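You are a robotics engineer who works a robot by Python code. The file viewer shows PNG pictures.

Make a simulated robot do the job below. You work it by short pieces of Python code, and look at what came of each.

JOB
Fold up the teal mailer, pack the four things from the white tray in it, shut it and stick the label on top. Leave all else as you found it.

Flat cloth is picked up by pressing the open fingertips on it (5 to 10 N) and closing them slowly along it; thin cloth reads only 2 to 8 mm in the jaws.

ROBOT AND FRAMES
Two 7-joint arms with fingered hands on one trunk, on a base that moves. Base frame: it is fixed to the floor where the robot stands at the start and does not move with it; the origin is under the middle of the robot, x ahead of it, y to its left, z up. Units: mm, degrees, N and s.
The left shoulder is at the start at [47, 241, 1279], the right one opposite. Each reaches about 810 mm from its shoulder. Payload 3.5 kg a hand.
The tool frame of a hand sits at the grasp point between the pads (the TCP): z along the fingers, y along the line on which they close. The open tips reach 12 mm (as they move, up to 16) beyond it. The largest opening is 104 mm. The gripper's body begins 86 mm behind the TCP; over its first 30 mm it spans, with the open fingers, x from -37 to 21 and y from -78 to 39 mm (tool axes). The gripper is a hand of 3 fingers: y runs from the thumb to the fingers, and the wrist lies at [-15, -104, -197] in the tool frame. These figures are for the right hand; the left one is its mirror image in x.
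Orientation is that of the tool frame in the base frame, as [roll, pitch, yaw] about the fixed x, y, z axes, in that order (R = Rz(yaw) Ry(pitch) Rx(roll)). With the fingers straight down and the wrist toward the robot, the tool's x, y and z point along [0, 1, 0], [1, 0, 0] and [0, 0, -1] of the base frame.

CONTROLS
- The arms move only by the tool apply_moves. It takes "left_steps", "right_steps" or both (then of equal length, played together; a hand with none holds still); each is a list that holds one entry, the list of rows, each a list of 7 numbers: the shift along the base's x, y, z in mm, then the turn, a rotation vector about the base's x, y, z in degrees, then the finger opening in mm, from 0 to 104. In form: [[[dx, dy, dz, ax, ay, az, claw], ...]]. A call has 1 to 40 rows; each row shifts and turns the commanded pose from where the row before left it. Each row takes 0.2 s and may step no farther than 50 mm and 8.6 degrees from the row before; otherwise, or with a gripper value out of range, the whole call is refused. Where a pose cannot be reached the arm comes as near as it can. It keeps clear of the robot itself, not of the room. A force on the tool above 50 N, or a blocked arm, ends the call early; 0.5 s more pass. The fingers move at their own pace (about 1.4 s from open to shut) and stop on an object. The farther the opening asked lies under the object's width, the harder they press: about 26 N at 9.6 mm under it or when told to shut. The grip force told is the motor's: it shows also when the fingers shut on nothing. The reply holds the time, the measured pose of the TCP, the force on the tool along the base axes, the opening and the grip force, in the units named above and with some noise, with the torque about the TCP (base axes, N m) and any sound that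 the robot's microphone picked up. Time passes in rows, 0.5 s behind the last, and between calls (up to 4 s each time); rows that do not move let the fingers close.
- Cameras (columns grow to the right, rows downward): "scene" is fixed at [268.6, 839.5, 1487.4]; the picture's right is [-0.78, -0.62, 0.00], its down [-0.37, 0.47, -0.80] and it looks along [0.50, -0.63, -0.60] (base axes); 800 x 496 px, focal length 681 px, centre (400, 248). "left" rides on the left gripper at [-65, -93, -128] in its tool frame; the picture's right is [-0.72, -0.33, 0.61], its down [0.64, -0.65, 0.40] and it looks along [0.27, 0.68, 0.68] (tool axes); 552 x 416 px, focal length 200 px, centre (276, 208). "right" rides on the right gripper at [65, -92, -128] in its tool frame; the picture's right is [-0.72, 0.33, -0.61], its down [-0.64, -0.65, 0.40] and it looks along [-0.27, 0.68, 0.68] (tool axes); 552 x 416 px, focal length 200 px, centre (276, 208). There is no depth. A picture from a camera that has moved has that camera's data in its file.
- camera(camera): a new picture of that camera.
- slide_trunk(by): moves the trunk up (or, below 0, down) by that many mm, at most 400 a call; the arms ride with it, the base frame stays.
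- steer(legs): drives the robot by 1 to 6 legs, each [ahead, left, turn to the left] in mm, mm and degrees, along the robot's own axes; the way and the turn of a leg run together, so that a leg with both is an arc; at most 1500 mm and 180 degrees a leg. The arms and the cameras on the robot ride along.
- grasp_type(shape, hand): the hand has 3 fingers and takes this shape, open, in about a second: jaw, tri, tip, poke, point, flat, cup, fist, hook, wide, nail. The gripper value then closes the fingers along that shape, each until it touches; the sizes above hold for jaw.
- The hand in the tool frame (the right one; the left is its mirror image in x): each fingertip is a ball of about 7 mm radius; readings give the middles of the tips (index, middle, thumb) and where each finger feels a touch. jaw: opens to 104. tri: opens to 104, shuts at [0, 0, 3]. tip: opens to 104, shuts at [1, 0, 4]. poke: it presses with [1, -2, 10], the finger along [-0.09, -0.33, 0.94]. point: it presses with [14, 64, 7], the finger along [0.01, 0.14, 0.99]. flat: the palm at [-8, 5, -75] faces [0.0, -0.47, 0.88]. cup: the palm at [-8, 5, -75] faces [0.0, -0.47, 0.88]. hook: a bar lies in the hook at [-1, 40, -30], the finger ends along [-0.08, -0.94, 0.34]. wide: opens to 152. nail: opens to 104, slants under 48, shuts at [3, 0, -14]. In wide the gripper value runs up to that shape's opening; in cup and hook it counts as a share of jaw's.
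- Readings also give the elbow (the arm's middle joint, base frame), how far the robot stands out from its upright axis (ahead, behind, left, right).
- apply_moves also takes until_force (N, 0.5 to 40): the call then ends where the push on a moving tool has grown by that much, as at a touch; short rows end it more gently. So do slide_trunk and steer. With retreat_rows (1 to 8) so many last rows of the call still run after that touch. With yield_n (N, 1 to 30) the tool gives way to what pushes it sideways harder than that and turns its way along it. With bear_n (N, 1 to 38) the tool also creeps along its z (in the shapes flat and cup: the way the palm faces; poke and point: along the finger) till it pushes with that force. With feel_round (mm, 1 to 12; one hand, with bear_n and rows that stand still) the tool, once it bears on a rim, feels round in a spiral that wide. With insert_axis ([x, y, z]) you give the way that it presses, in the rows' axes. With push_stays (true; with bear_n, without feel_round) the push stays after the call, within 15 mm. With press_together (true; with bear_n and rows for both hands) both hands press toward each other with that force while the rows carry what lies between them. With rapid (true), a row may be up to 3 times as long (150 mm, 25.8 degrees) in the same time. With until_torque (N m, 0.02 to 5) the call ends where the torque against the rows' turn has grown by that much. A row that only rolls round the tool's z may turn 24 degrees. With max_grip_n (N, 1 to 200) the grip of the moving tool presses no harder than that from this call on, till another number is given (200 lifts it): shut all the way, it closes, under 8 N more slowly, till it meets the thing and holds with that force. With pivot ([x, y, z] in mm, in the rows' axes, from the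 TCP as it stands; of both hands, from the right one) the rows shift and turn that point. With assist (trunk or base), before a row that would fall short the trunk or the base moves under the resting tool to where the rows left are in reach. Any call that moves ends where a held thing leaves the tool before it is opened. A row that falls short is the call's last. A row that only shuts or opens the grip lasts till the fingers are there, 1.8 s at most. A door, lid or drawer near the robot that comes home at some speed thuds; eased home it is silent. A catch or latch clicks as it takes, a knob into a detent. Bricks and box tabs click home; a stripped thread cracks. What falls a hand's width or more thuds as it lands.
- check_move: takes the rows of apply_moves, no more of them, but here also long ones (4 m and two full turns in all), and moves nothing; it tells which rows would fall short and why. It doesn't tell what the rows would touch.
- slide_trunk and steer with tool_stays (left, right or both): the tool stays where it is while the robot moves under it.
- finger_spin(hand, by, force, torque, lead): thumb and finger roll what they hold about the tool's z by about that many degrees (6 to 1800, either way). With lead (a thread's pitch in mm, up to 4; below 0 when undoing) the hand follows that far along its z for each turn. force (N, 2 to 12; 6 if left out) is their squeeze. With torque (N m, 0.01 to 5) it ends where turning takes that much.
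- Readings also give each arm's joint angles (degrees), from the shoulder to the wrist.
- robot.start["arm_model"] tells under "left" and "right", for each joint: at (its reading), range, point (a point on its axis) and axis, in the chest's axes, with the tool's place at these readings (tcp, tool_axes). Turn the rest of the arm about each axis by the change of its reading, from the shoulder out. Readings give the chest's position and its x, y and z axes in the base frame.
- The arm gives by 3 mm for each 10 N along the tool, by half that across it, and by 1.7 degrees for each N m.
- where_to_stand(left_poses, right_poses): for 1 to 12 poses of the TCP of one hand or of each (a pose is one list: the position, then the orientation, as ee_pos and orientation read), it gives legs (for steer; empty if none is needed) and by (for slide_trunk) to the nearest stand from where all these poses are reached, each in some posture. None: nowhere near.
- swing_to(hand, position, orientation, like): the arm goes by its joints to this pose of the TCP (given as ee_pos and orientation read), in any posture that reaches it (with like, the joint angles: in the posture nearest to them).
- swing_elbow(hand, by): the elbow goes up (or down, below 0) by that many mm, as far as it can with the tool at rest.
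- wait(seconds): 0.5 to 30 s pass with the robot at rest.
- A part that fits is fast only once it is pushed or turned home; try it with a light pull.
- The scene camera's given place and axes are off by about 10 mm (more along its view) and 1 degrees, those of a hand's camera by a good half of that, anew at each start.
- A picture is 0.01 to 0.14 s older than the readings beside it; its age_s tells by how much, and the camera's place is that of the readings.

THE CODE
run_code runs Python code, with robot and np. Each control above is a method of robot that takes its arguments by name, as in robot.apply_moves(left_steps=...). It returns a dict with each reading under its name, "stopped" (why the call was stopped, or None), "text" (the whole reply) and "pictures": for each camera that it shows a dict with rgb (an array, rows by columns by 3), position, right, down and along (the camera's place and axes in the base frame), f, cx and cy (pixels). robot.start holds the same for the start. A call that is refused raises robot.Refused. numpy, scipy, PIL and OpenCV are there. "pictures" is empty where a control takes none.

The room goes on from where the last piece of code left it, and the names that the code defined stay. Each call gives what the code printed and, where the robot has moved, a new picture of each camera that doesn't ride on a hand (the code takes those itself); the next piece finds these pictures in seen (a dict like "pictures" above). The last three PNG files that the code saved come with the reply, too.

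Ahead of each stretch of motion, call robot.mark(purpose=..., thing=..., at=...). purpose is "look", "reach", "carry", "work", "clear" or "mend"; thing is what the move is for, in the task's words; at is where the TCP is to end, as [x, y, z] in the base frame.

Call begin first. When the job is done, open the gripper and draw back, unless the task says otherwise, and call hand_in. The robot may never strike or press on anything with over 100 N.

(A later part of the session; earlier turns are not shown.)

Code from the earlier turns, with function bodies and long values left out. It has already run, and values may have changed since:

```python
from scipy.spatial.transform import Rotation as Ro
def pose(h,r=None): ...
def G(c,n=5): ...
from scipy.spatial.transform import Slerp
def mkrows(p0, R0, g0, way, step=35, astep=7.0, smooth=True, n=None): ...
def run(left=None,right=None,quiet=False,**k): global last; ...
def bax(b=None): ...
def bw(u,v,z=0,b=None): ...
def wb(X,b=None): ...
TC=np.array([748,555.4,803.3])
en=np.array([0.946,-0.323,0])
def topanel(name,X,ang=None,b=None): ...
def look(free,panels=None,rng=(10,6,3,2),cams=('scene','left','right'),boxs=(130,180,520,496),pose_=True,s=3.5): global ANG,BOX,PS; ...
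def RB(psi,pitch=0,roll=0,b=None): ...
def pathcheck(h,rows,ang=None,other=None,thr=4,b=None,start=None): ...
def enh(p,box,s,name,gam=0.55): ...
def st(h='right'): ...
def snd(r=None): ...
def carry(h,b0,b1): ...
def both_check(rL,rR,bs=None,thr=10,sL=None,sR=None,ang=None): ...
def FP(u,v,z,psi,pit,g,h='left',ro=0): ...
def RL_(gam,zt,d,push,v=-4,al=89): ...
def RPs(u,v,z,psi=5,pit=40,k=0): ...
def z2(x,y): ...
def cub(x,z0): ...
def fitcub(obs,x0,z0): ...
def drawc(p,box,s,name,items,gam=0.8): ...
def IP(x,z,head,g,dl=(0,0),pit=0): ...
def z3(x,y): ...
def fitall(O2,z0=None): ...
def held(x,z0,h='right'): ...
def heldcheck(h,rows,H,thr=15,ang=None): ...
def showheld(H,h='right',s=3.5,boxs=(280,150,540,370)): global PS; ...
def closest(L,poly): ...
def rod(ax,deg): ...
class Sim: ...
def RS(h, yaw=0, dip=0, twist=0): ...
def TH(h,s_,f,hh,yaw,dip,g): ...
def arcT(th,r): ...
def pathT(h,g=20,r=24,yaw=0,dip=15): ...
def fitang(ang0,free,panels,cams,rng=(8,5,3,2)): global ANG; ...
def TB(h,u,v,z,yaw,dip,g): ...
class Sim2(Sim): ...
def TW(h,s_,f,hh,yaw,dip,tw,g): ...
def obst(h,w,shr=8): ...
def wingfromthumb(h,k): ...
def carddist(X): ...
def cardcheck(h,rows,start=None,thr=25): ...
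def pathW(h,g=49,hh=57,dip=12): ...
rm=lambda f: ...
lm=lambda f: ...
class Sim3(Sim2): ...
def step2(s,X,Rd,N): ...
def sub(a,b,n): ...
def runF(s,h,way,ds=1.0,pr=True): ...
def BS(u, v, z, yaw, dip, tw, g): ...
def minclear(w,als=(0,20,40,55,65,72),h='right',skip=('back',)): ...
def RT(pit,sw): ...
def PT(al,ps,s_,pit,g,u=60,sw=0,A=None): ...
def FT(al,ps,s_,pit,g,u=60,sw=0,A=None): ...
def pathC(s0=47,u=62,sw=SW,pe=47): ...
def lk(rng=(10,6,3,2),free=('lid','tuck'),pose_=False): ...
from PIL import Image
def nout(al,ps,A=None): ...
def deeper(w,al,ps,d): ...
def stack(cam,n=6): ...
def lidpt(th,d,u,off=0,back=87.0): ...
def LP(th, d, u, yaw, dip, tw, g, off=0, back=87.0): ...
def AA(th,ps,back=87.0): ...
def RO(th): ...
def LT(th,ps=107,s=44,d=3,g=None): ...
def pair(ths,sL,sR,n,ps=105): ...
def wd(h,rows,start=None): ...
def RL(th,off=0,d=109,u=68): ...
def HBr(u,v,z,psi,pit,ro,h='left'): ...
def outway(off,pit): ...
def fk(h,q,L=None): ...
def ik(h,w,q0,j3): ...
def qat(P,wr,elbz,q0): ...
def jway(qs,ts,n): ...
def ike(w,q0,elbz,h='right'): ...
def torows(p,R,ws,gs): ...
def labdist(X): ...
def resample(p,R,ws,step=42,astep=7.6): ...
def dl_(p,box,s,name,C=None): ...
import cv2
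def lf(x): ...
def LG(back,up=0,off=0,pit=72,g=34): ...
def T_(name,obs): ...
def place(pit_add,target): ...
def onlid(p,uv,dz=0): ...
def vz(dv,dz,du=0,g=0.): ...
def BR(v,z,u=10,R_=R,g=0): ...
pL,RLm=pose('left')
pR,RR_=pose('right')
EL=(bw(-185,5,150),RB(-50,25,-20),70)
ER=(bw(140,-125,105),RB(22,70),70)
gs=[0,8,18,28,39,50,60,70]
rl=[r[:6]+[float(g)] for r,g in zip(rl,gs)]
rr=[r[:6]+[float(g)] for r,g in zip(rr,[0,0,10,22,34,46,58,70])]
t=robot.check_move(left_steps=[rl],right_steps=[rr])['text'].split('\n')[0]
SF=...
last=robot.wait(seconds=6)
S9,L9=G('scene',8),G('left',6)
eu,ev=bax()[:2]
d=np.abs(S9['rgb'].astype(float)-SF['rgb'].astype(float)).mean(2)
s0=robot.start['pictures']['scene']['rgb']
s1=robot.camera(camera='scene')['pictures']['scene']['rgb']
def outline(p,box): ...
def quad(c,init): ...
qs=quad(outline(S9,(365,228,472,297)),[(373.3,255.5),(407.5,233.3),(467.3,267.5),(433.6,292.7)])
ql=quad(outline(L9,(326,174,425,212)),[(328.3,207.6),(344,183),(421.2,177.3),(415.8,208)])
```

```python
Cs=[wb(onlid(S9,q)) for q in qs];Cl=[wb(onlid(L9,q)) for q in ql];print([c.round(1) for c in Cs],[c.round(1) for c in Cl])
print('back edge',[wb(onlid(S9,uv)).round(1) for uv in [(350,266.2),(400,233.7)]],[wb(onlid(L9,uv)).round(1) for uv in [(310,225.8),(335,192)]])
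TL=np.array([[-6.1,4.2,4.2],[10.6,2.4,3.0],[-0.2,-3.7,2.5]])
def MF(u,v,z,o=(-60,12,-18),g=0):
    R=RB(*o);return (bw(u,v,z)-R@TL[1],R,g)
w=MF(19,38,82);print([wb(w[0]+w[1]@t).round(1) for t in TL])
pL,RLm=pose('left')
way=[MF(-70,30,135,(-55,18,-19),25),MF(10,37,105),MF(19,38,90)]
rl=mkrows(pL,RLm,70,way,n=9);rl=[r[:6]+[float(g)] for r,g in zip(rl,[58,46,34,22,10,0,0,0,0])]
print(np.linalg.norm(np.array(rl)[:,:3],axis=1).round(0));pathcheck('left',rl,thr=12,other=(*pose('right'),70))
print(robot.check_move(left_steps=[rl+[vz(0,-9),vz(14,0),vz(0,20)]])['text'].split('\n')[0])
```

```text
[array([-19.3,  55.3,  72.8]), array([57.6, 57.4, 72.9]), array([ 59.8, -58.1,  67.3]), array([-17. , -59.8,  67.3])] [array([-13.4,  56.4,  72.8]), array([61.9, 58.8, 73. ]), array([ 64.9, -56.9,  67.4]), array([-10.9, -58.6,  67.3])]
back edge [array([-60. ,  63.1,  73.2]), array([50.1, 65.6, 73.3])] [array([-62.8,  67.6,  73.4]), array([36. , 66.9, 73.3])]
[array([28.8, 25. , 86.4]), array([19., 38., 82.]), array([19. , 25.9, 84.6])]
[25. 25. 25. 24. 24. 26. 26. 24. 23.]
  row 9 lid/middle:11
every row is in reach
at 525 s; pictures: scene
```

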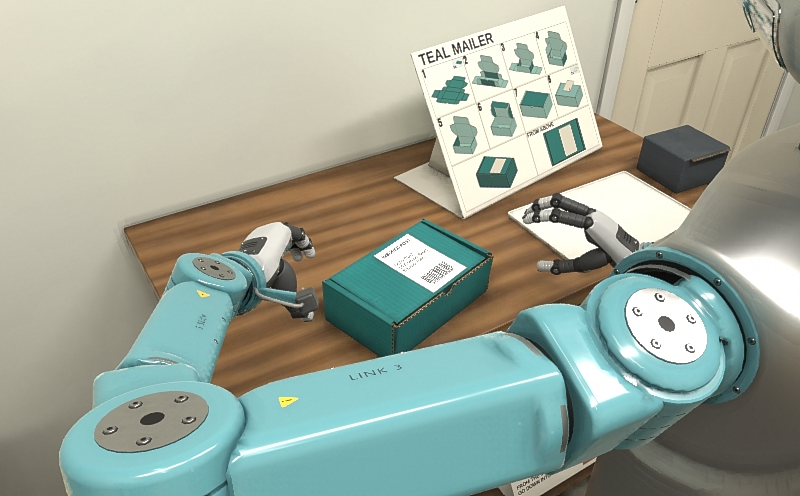

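```python
way=[MF(-70,30,135,(-55,18,-19),25),MF(13,36,104),MF(23,37,90)]
rl=mkrows(pL,RLm,70,way,n=9);rl=[r[:6]+[float(g)] for r,g in zip(rl,[58,46,34,22,10,0,0,0,0])]
robot.mark(purpose='reach',thing='label',at=[float(x) for x in MF(23,37,81)[0]])
run(left=rl,max_grip_n=8,quiet=True);print(last['stopped']);st('left');LA_=G('left',4)
robot.mark(purpose='work',thing='label',at=[float(x) for x in MF(23,51,82)[0]])
run(left=[[0]*7]*4+[vz(2.6,0.12)]*5+[[0]*7]*3,bear_n=8,insert_axis=[0,0,-1],quiet=True);print(last['stopped'],snd());st('left');LB_=G('left',4)
enh(LA_,(220,150,460,370),5,'r.png',1.3);enh(LB_,(220,150,460,370),5,'l.png',1.3)
```

```text
None
[array([34.9, 18.9, 96.5]), array([26.7, 33.3, 92.5]), array([19.2, 17.3, 94.1])] None grip 0.0 [[-6.1, 3.7, 5.3], [10.9, 4.1, 4.1], [0.8, -10.4, 2.6]] F [-0.5 -0.6  0.1]
None []
[array([33.3, 31.6, 83.9]), array([21.6, 44.2, 80.8]), array([22.6, 32.1, 80.7])] [None, [13.4, -2.4, 7.3], None] grip 7.7 [[-6.2, 3.1, 3.7], [10.7, -0.1, 0.8], [0.2, -5.9, 3.0]] F [ 0.3 -3.5  7.7]
at 529 s; pictures: scene, r.png, l.png
```

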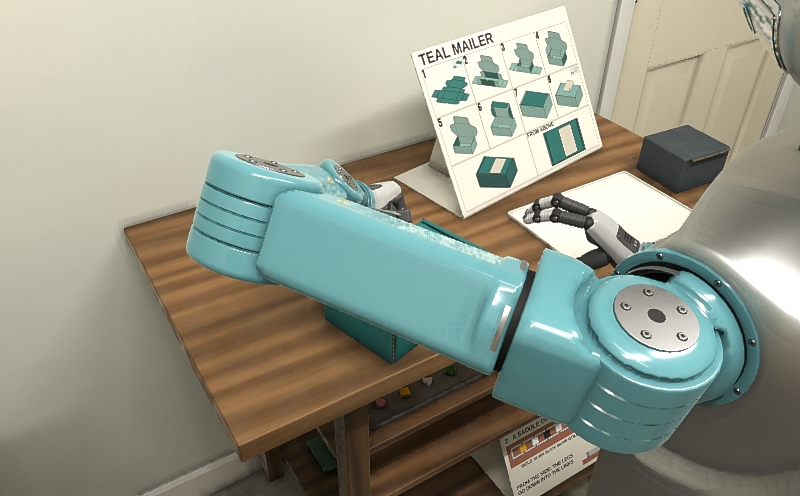

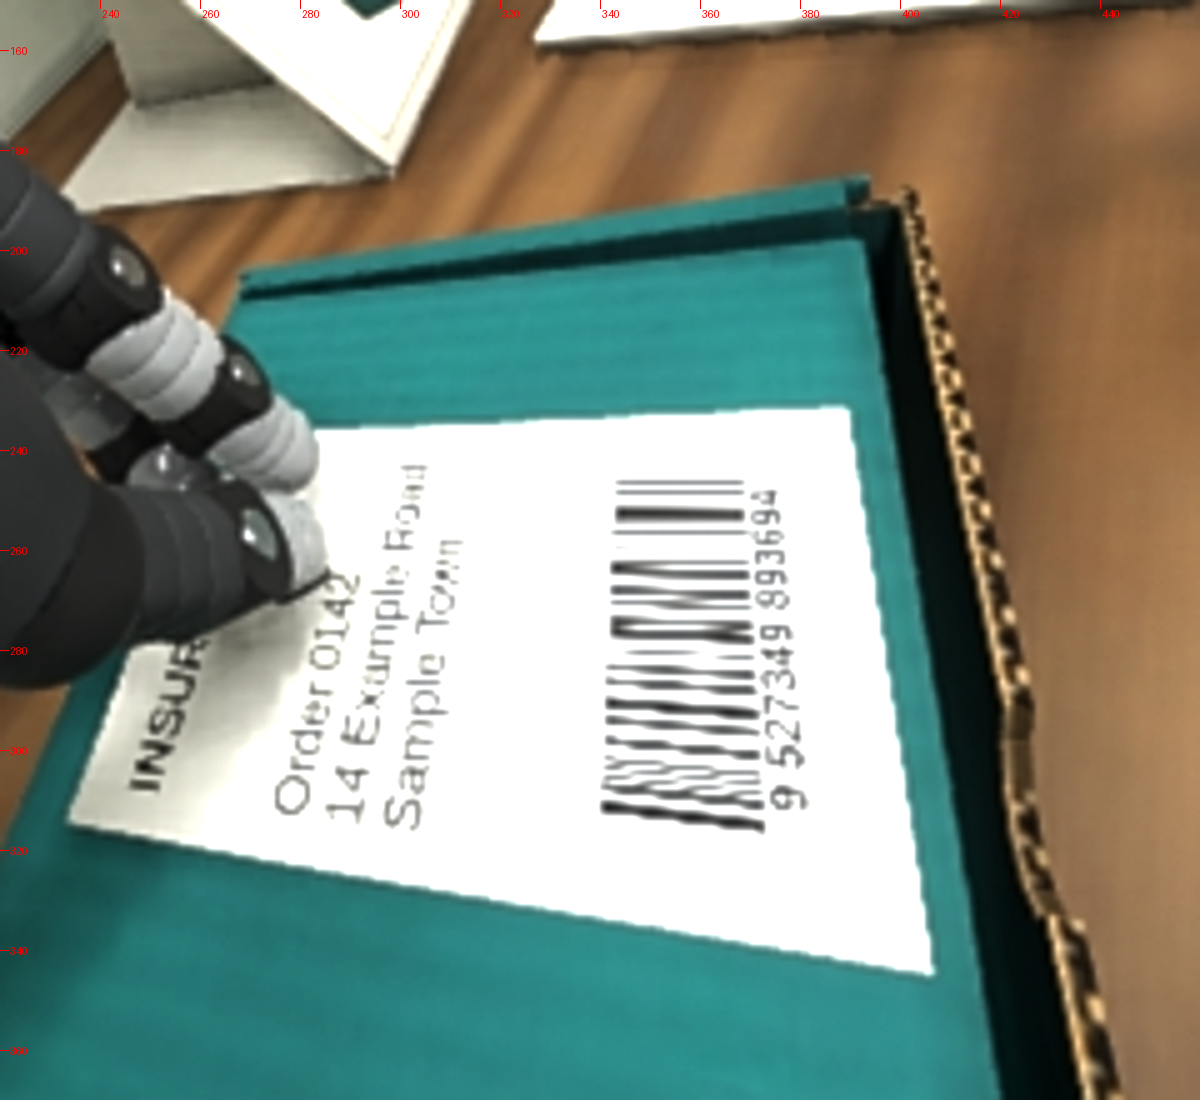

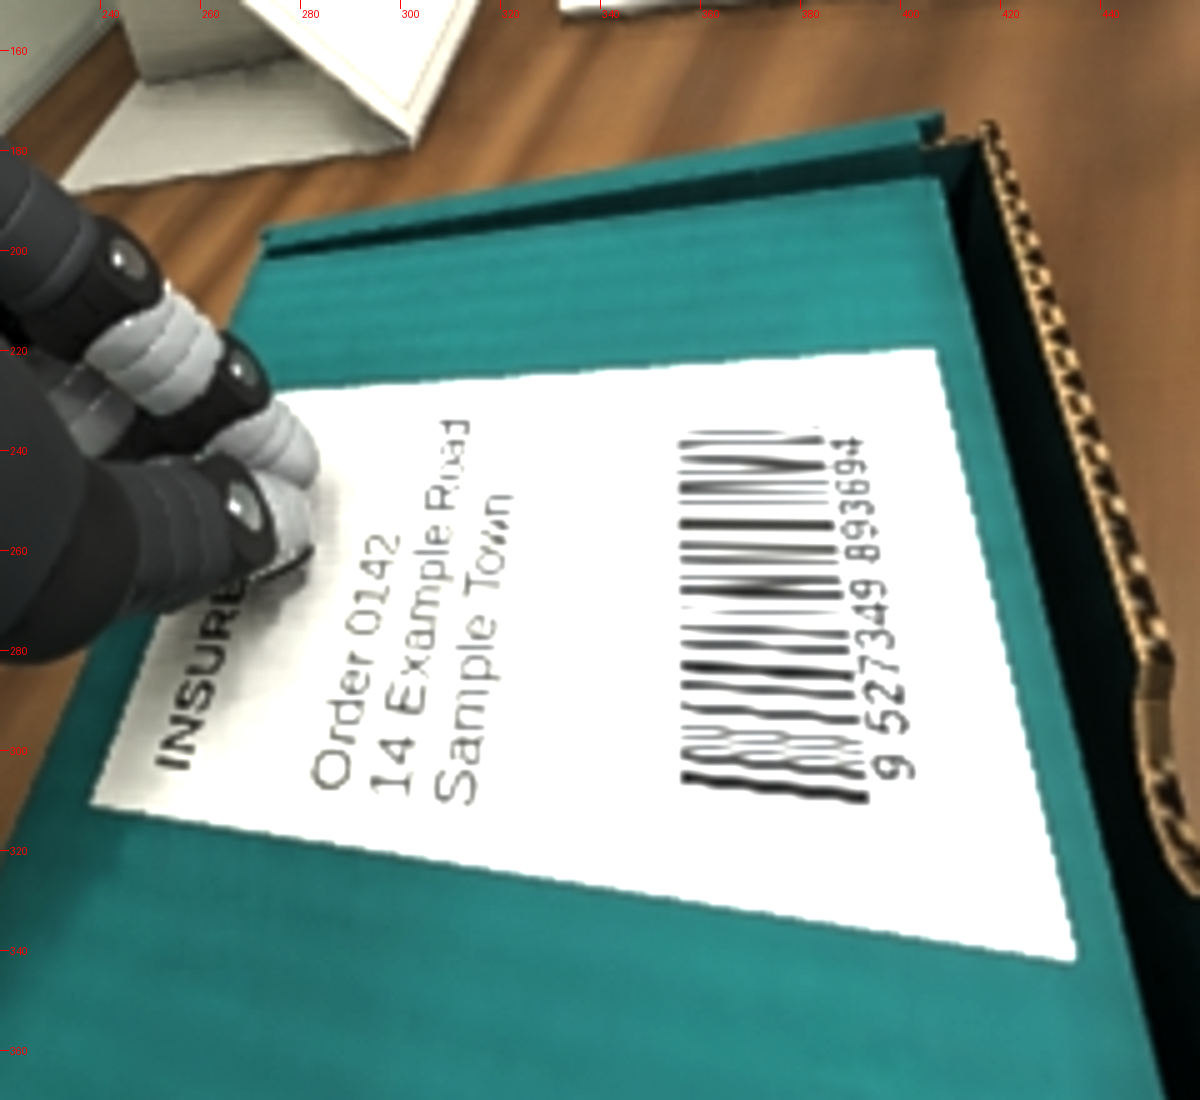

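```python
robot.mark(purpose='work',thing='label',at=[float(x) for x in pose('left')[0]+ev*6])
run(left=[vz(2,0.1)]*3+[[0]*7]*2,bear_n=8,insert_axis=[0,0,-1],quiet=True);print(last['stopped']);st('left')
robot.mark(purpose='clear',thing='label',at=[float(x) for x in bw(-185,5,150)])
run(left=[vz(-1,9),vz(-4,8,-3),vz(-8,4,-6)],quiet=True);print(last['stopped']);st('left')
last=robot.wait(seconds=2);LC_=G('left',6)
enh(LC_,(220,150,460,370),5,'l.png',1.3)
def edgeprof(p,a,b,n=12):
    from scipy.ndimage import map_coordinates
    g=p['rgb'][...,0].astype(float);a=np.array(a,float);b=np.array(b,float);d=(b-a)/np.linalg.norm(b-a);nn=np.array([-d[1],d[0]]);ts=np.linspace(0.03,0.97,n*8);s=np.linspace(-5,5,101);o=[]
    for t in ts:
        P=a+(b-a)*t+s[:,None]*nn-0.5;v=map_coordinates(g,[P[:,1],P[:,0]],order=1);lo,hi=v[-15:].mean(),v[:15].mean()
        o.append(s[np.argmax(v<(lo+hi)/2)])
    o=np.array(o);k=ts>0.45;f=np.polyfit(ts[k],o[k],1);return (o-np.polyval(f,ts)).reshape(n,8).mean(1).round(2)
print('before',edgeprof(LA_,(233.5,314.8),(406.6,345)));print('pressed',edgeprof(LB_,(238,311),(435,342.4)))
```

```text
None
[array([32.8, 38.2, 84.8]), array([20.9, 50.3, 81.2]), array([22.2, 38.7, 81.6])] [None, [11.5, -3.7, 7.2], None] grip 8.3 [[-6.2, 3.1, 3.7], [10.5, -0.7, 1.3], [0.2, -5.9, 3.0]] F [ 0.1 -4.   8.1]
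None
[array([ 23.2,  25.3, 102.2]), array([12.7, 38.7, 97.7]), array([ 14.1,  26.6, 100.1])] None grip 7.8 [[-6.2, 3.1, 3.7], [11.2, 1.1, 2.4], [-0.1, -3.9, 2.4]] F [-0.3  0.2 -0.2]
before [-0.52 -0.38 -0.16 -0.07 -0.04 -0.03  0.02  0.03 -0.02  0.   -0.02  0.01]
pressed [-0.03 -0.06 -0.04 -0.08  0.   -0.01  0.02  0.02 -0.01 -0.03  0.    0.01]
at 534 s; pictures: scene, l.png
```

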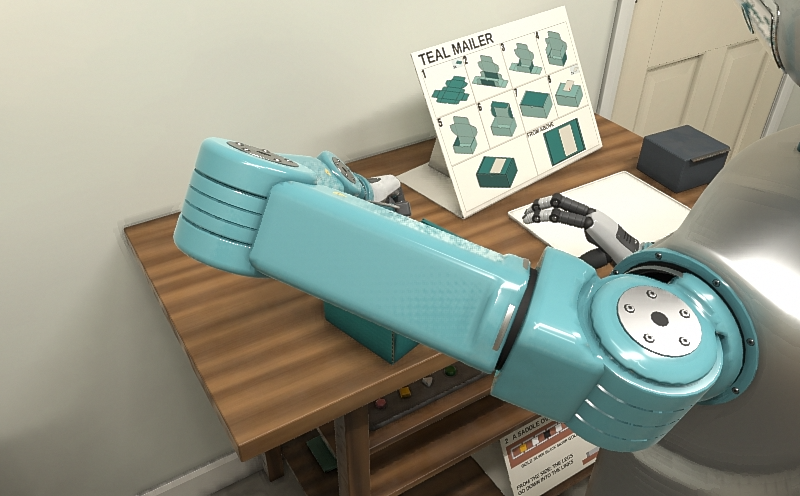

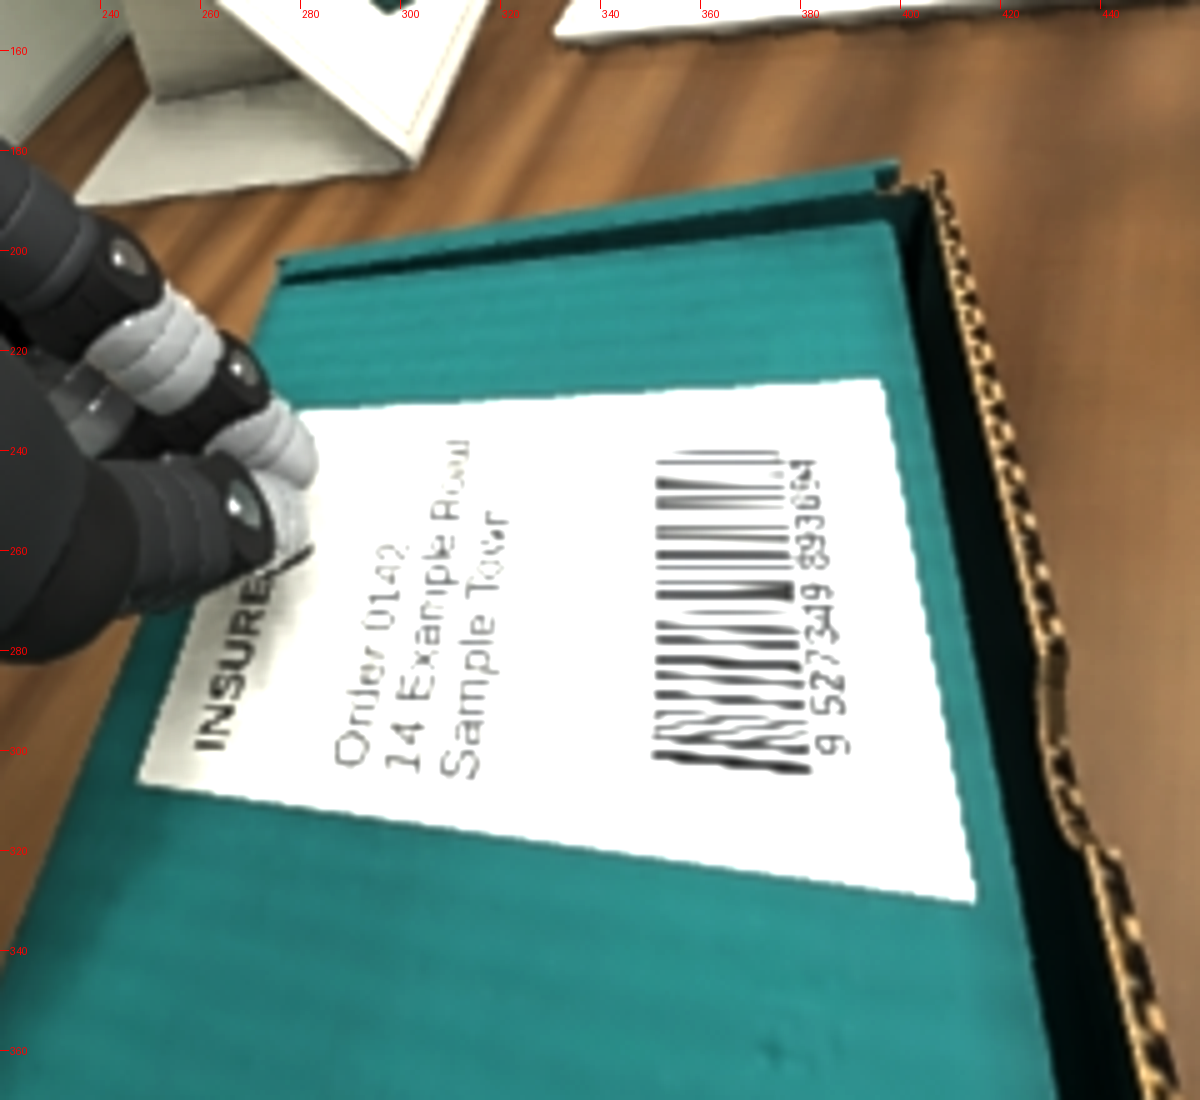

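```python
print('after',edgeprof(LC_,(247.3,306.8),(415,330.8)))
print('right edge before',edgeprof(LA_,(389.5,231.2),(284,236),8)[::-1] if 0 else '')
enh(LA_,(225,285,345,345),10,'r.png',0.6);enh(LC_,(239,277,359,337),10,'l.png',0.6)
```

```text
after [-0.06 -0.1  -0.08 -0.05 -0.05 -0.01 -0.01  0.01  0.05 -0.01 -0.   -0.02]
right edge before
at 534 s; pictures: r.png, l.png
```

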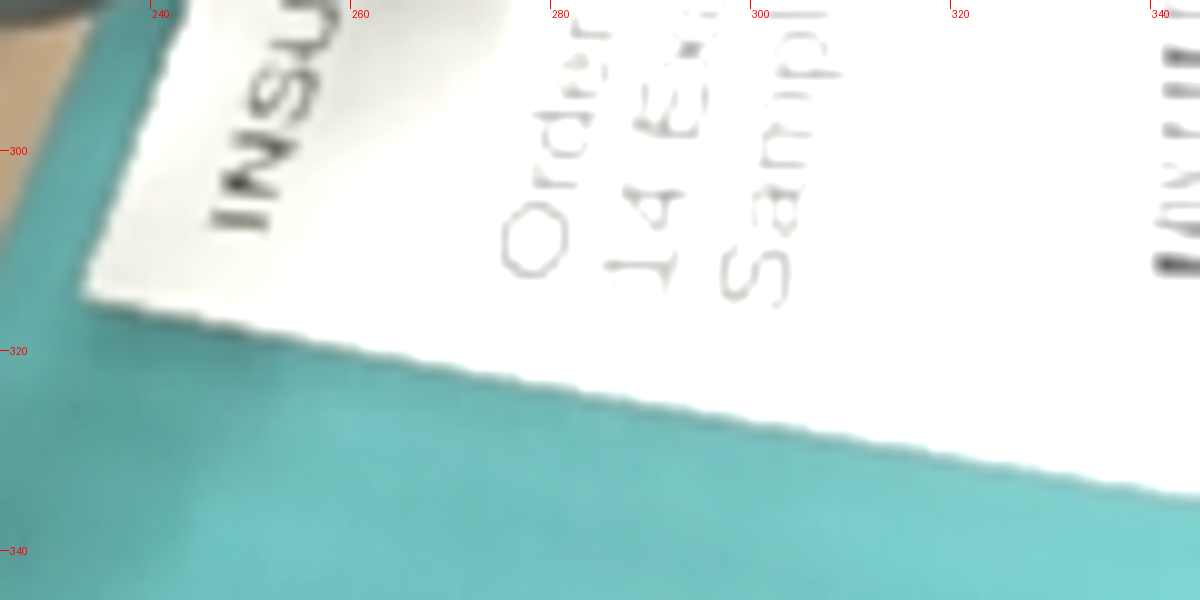

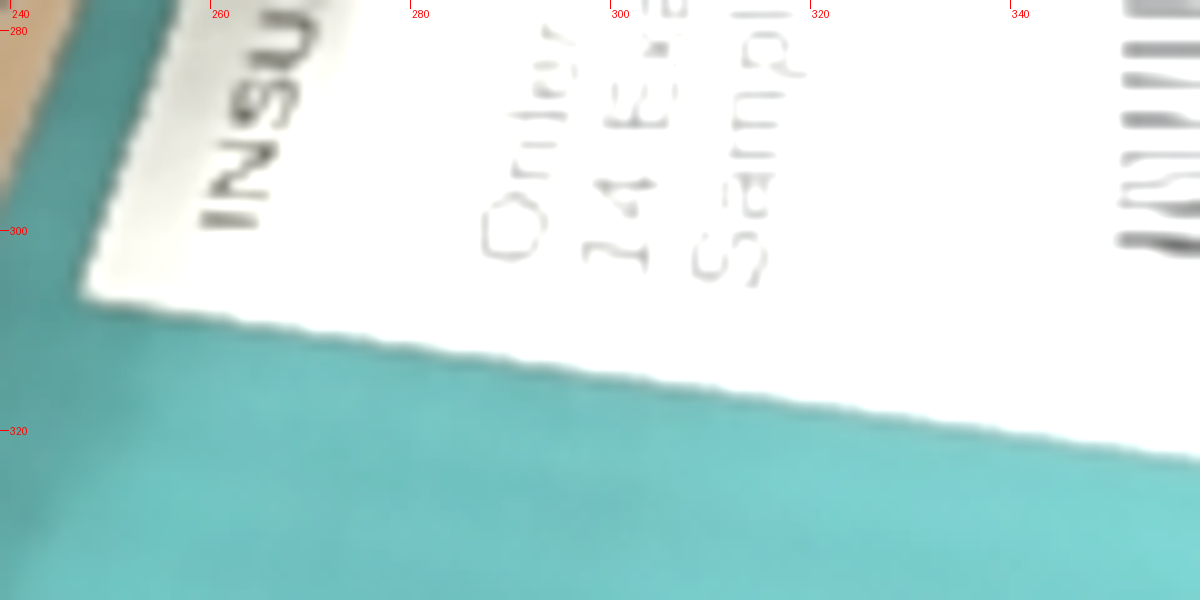

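```python
last=robot.wait(seconds=10);LD_=G('left',6);pr=edgeprof(LD_,(247.3,306.8),(415,330.8));print('after 10 s',pr)
if abs(pr).max()<0.3:
    pL,RLm=pose('left');EL=(bw(-190,0,155),RB(-50,25,-20),70)
    rl=mkrows(pL,RLm,0,[(bw(-70,22,140),Slerp([0,1],Ro.from_matrix([RLm,EL[1]]))(0.4).as_matrix(),25),EL],n=8)
    rl=[r[:6]+[float(g)] for r,g in zip(rl,[0,8,18,28,39,50,60,70])]
    t=robot.check_move(left_steps=[rl])['text'].split('\n')[0];print(t);pathcheck('left',rl,thr=15)
    if t.startswith('every'):
        robot.mark(purpose='clear',thing='label',at=[float(x) for x in EL[0]])
        run(left=rl,quiet=True);print(last['stopped'],snd());st('left');st('right')
        SF,LF=G('scene',8),G('left',6)
        enh(SF,(300,190,520,380),5.5,'a.png',1.0);enh(LF,(270,110,470,320),5.5,'l.png',1.1)
        look(['lid','front','back'],panels=['lid','front','oR','oL','sL','sR'],rng=(3,2,2),pose_=True);eu,ev=bax()[:2]
        print([round(float((bw(u,-70,0)-TC)@en),1) for u in (-110,110)])
        enh(SF,(300,190,520,380),5.5,'a.png',1.0);enh(LF,(270,110,470,320),5.5,'l.png',1.1)
```

```text
after 10 s [-0.08 -0.13 -0.1  -0.04 -0.04  0.01 -0.03  0.01  0.04 -0.02  0.02 -0.02]
every row is in reach
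None []
[array([-164.5,   23.3,  169.5]), array([-174.8,   36.4,  163.3]), array([-214.2,  -24.8,  138.1])] None grip 0.0 [[-6.0, 37.9, 4.2], [11.8, 38.3, 4.4], [-0.2, -37.8, 3.1]] F [1.  0.7 0.6]
[array([ 129.7, -109. ,  141.7]), array([ 145.4, -103.2,  141.6]), array([ 146.8, -134.8,   62.2])] None grip 0.0 [[6.0, 42.0, 4.2], [-10.7, 41.7, 3.7], [-0.1, -43.1, 3.0]] F [-0.1 -0.   0.3]
edgefit [749.5 223.4 803.3] -3.66 {'lid': np.float64(92.1), 'front': np.float64(83.6), 'back': np.float64(91.2)} n [251, 222, 258] med 0.5
[12.4, 70.0]
at 546 s; pictures: scene, r.png, a.png, l.png
```

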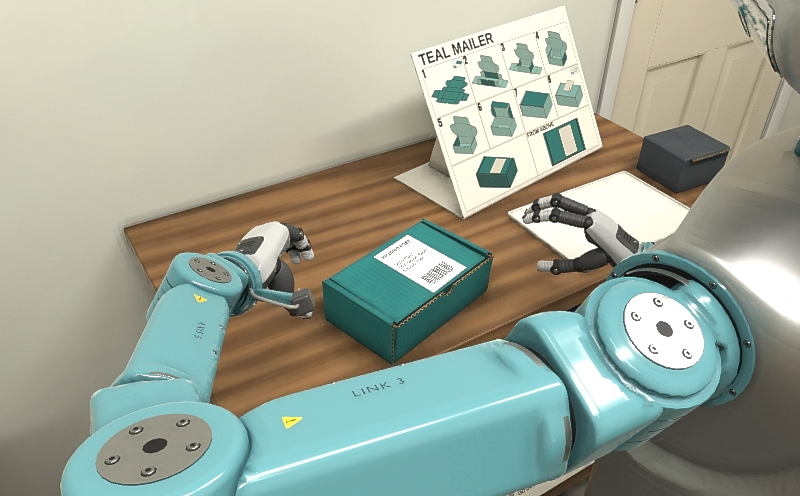

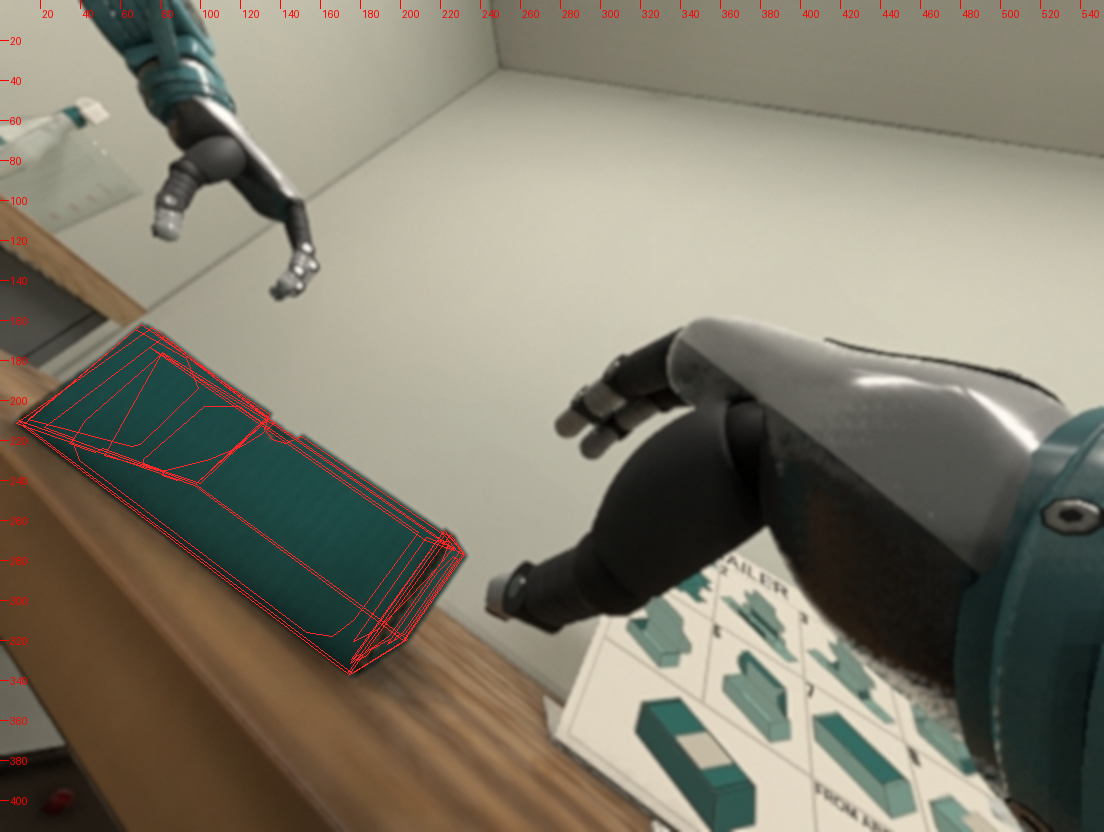

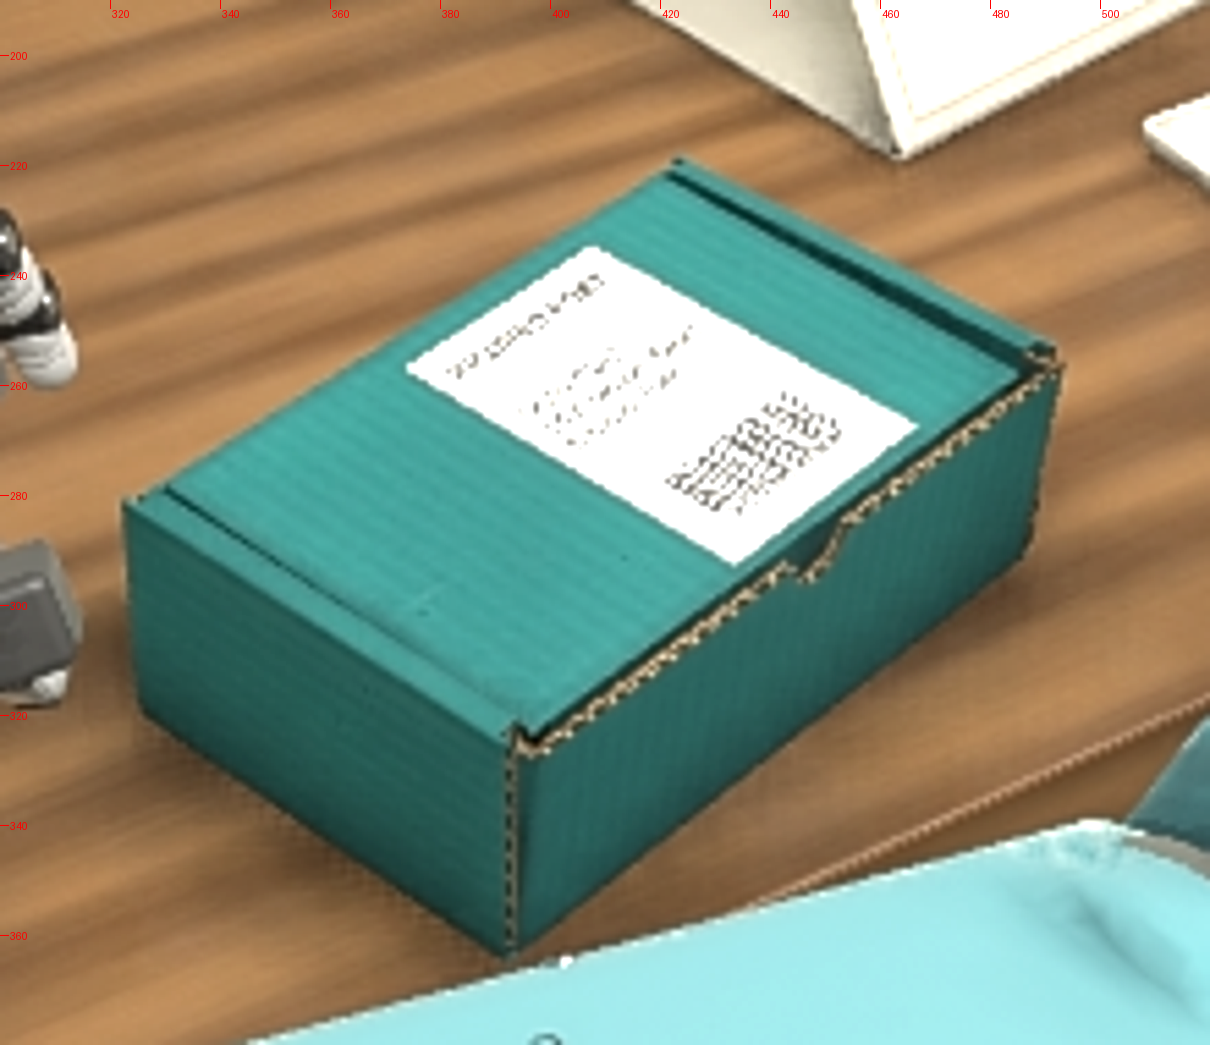

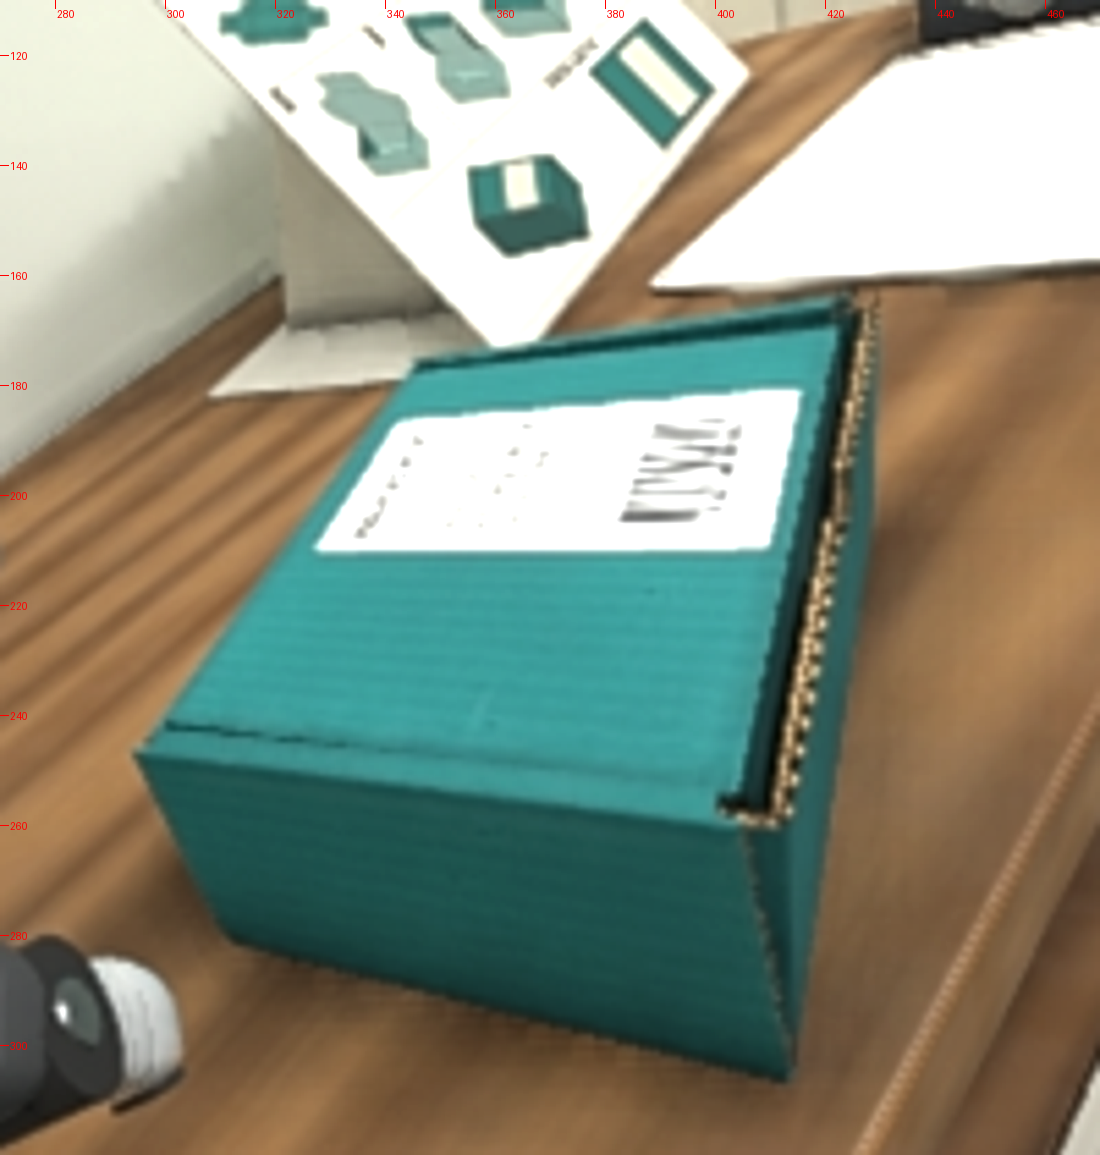

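Request:
hand_in()

```text
Handed in.
```

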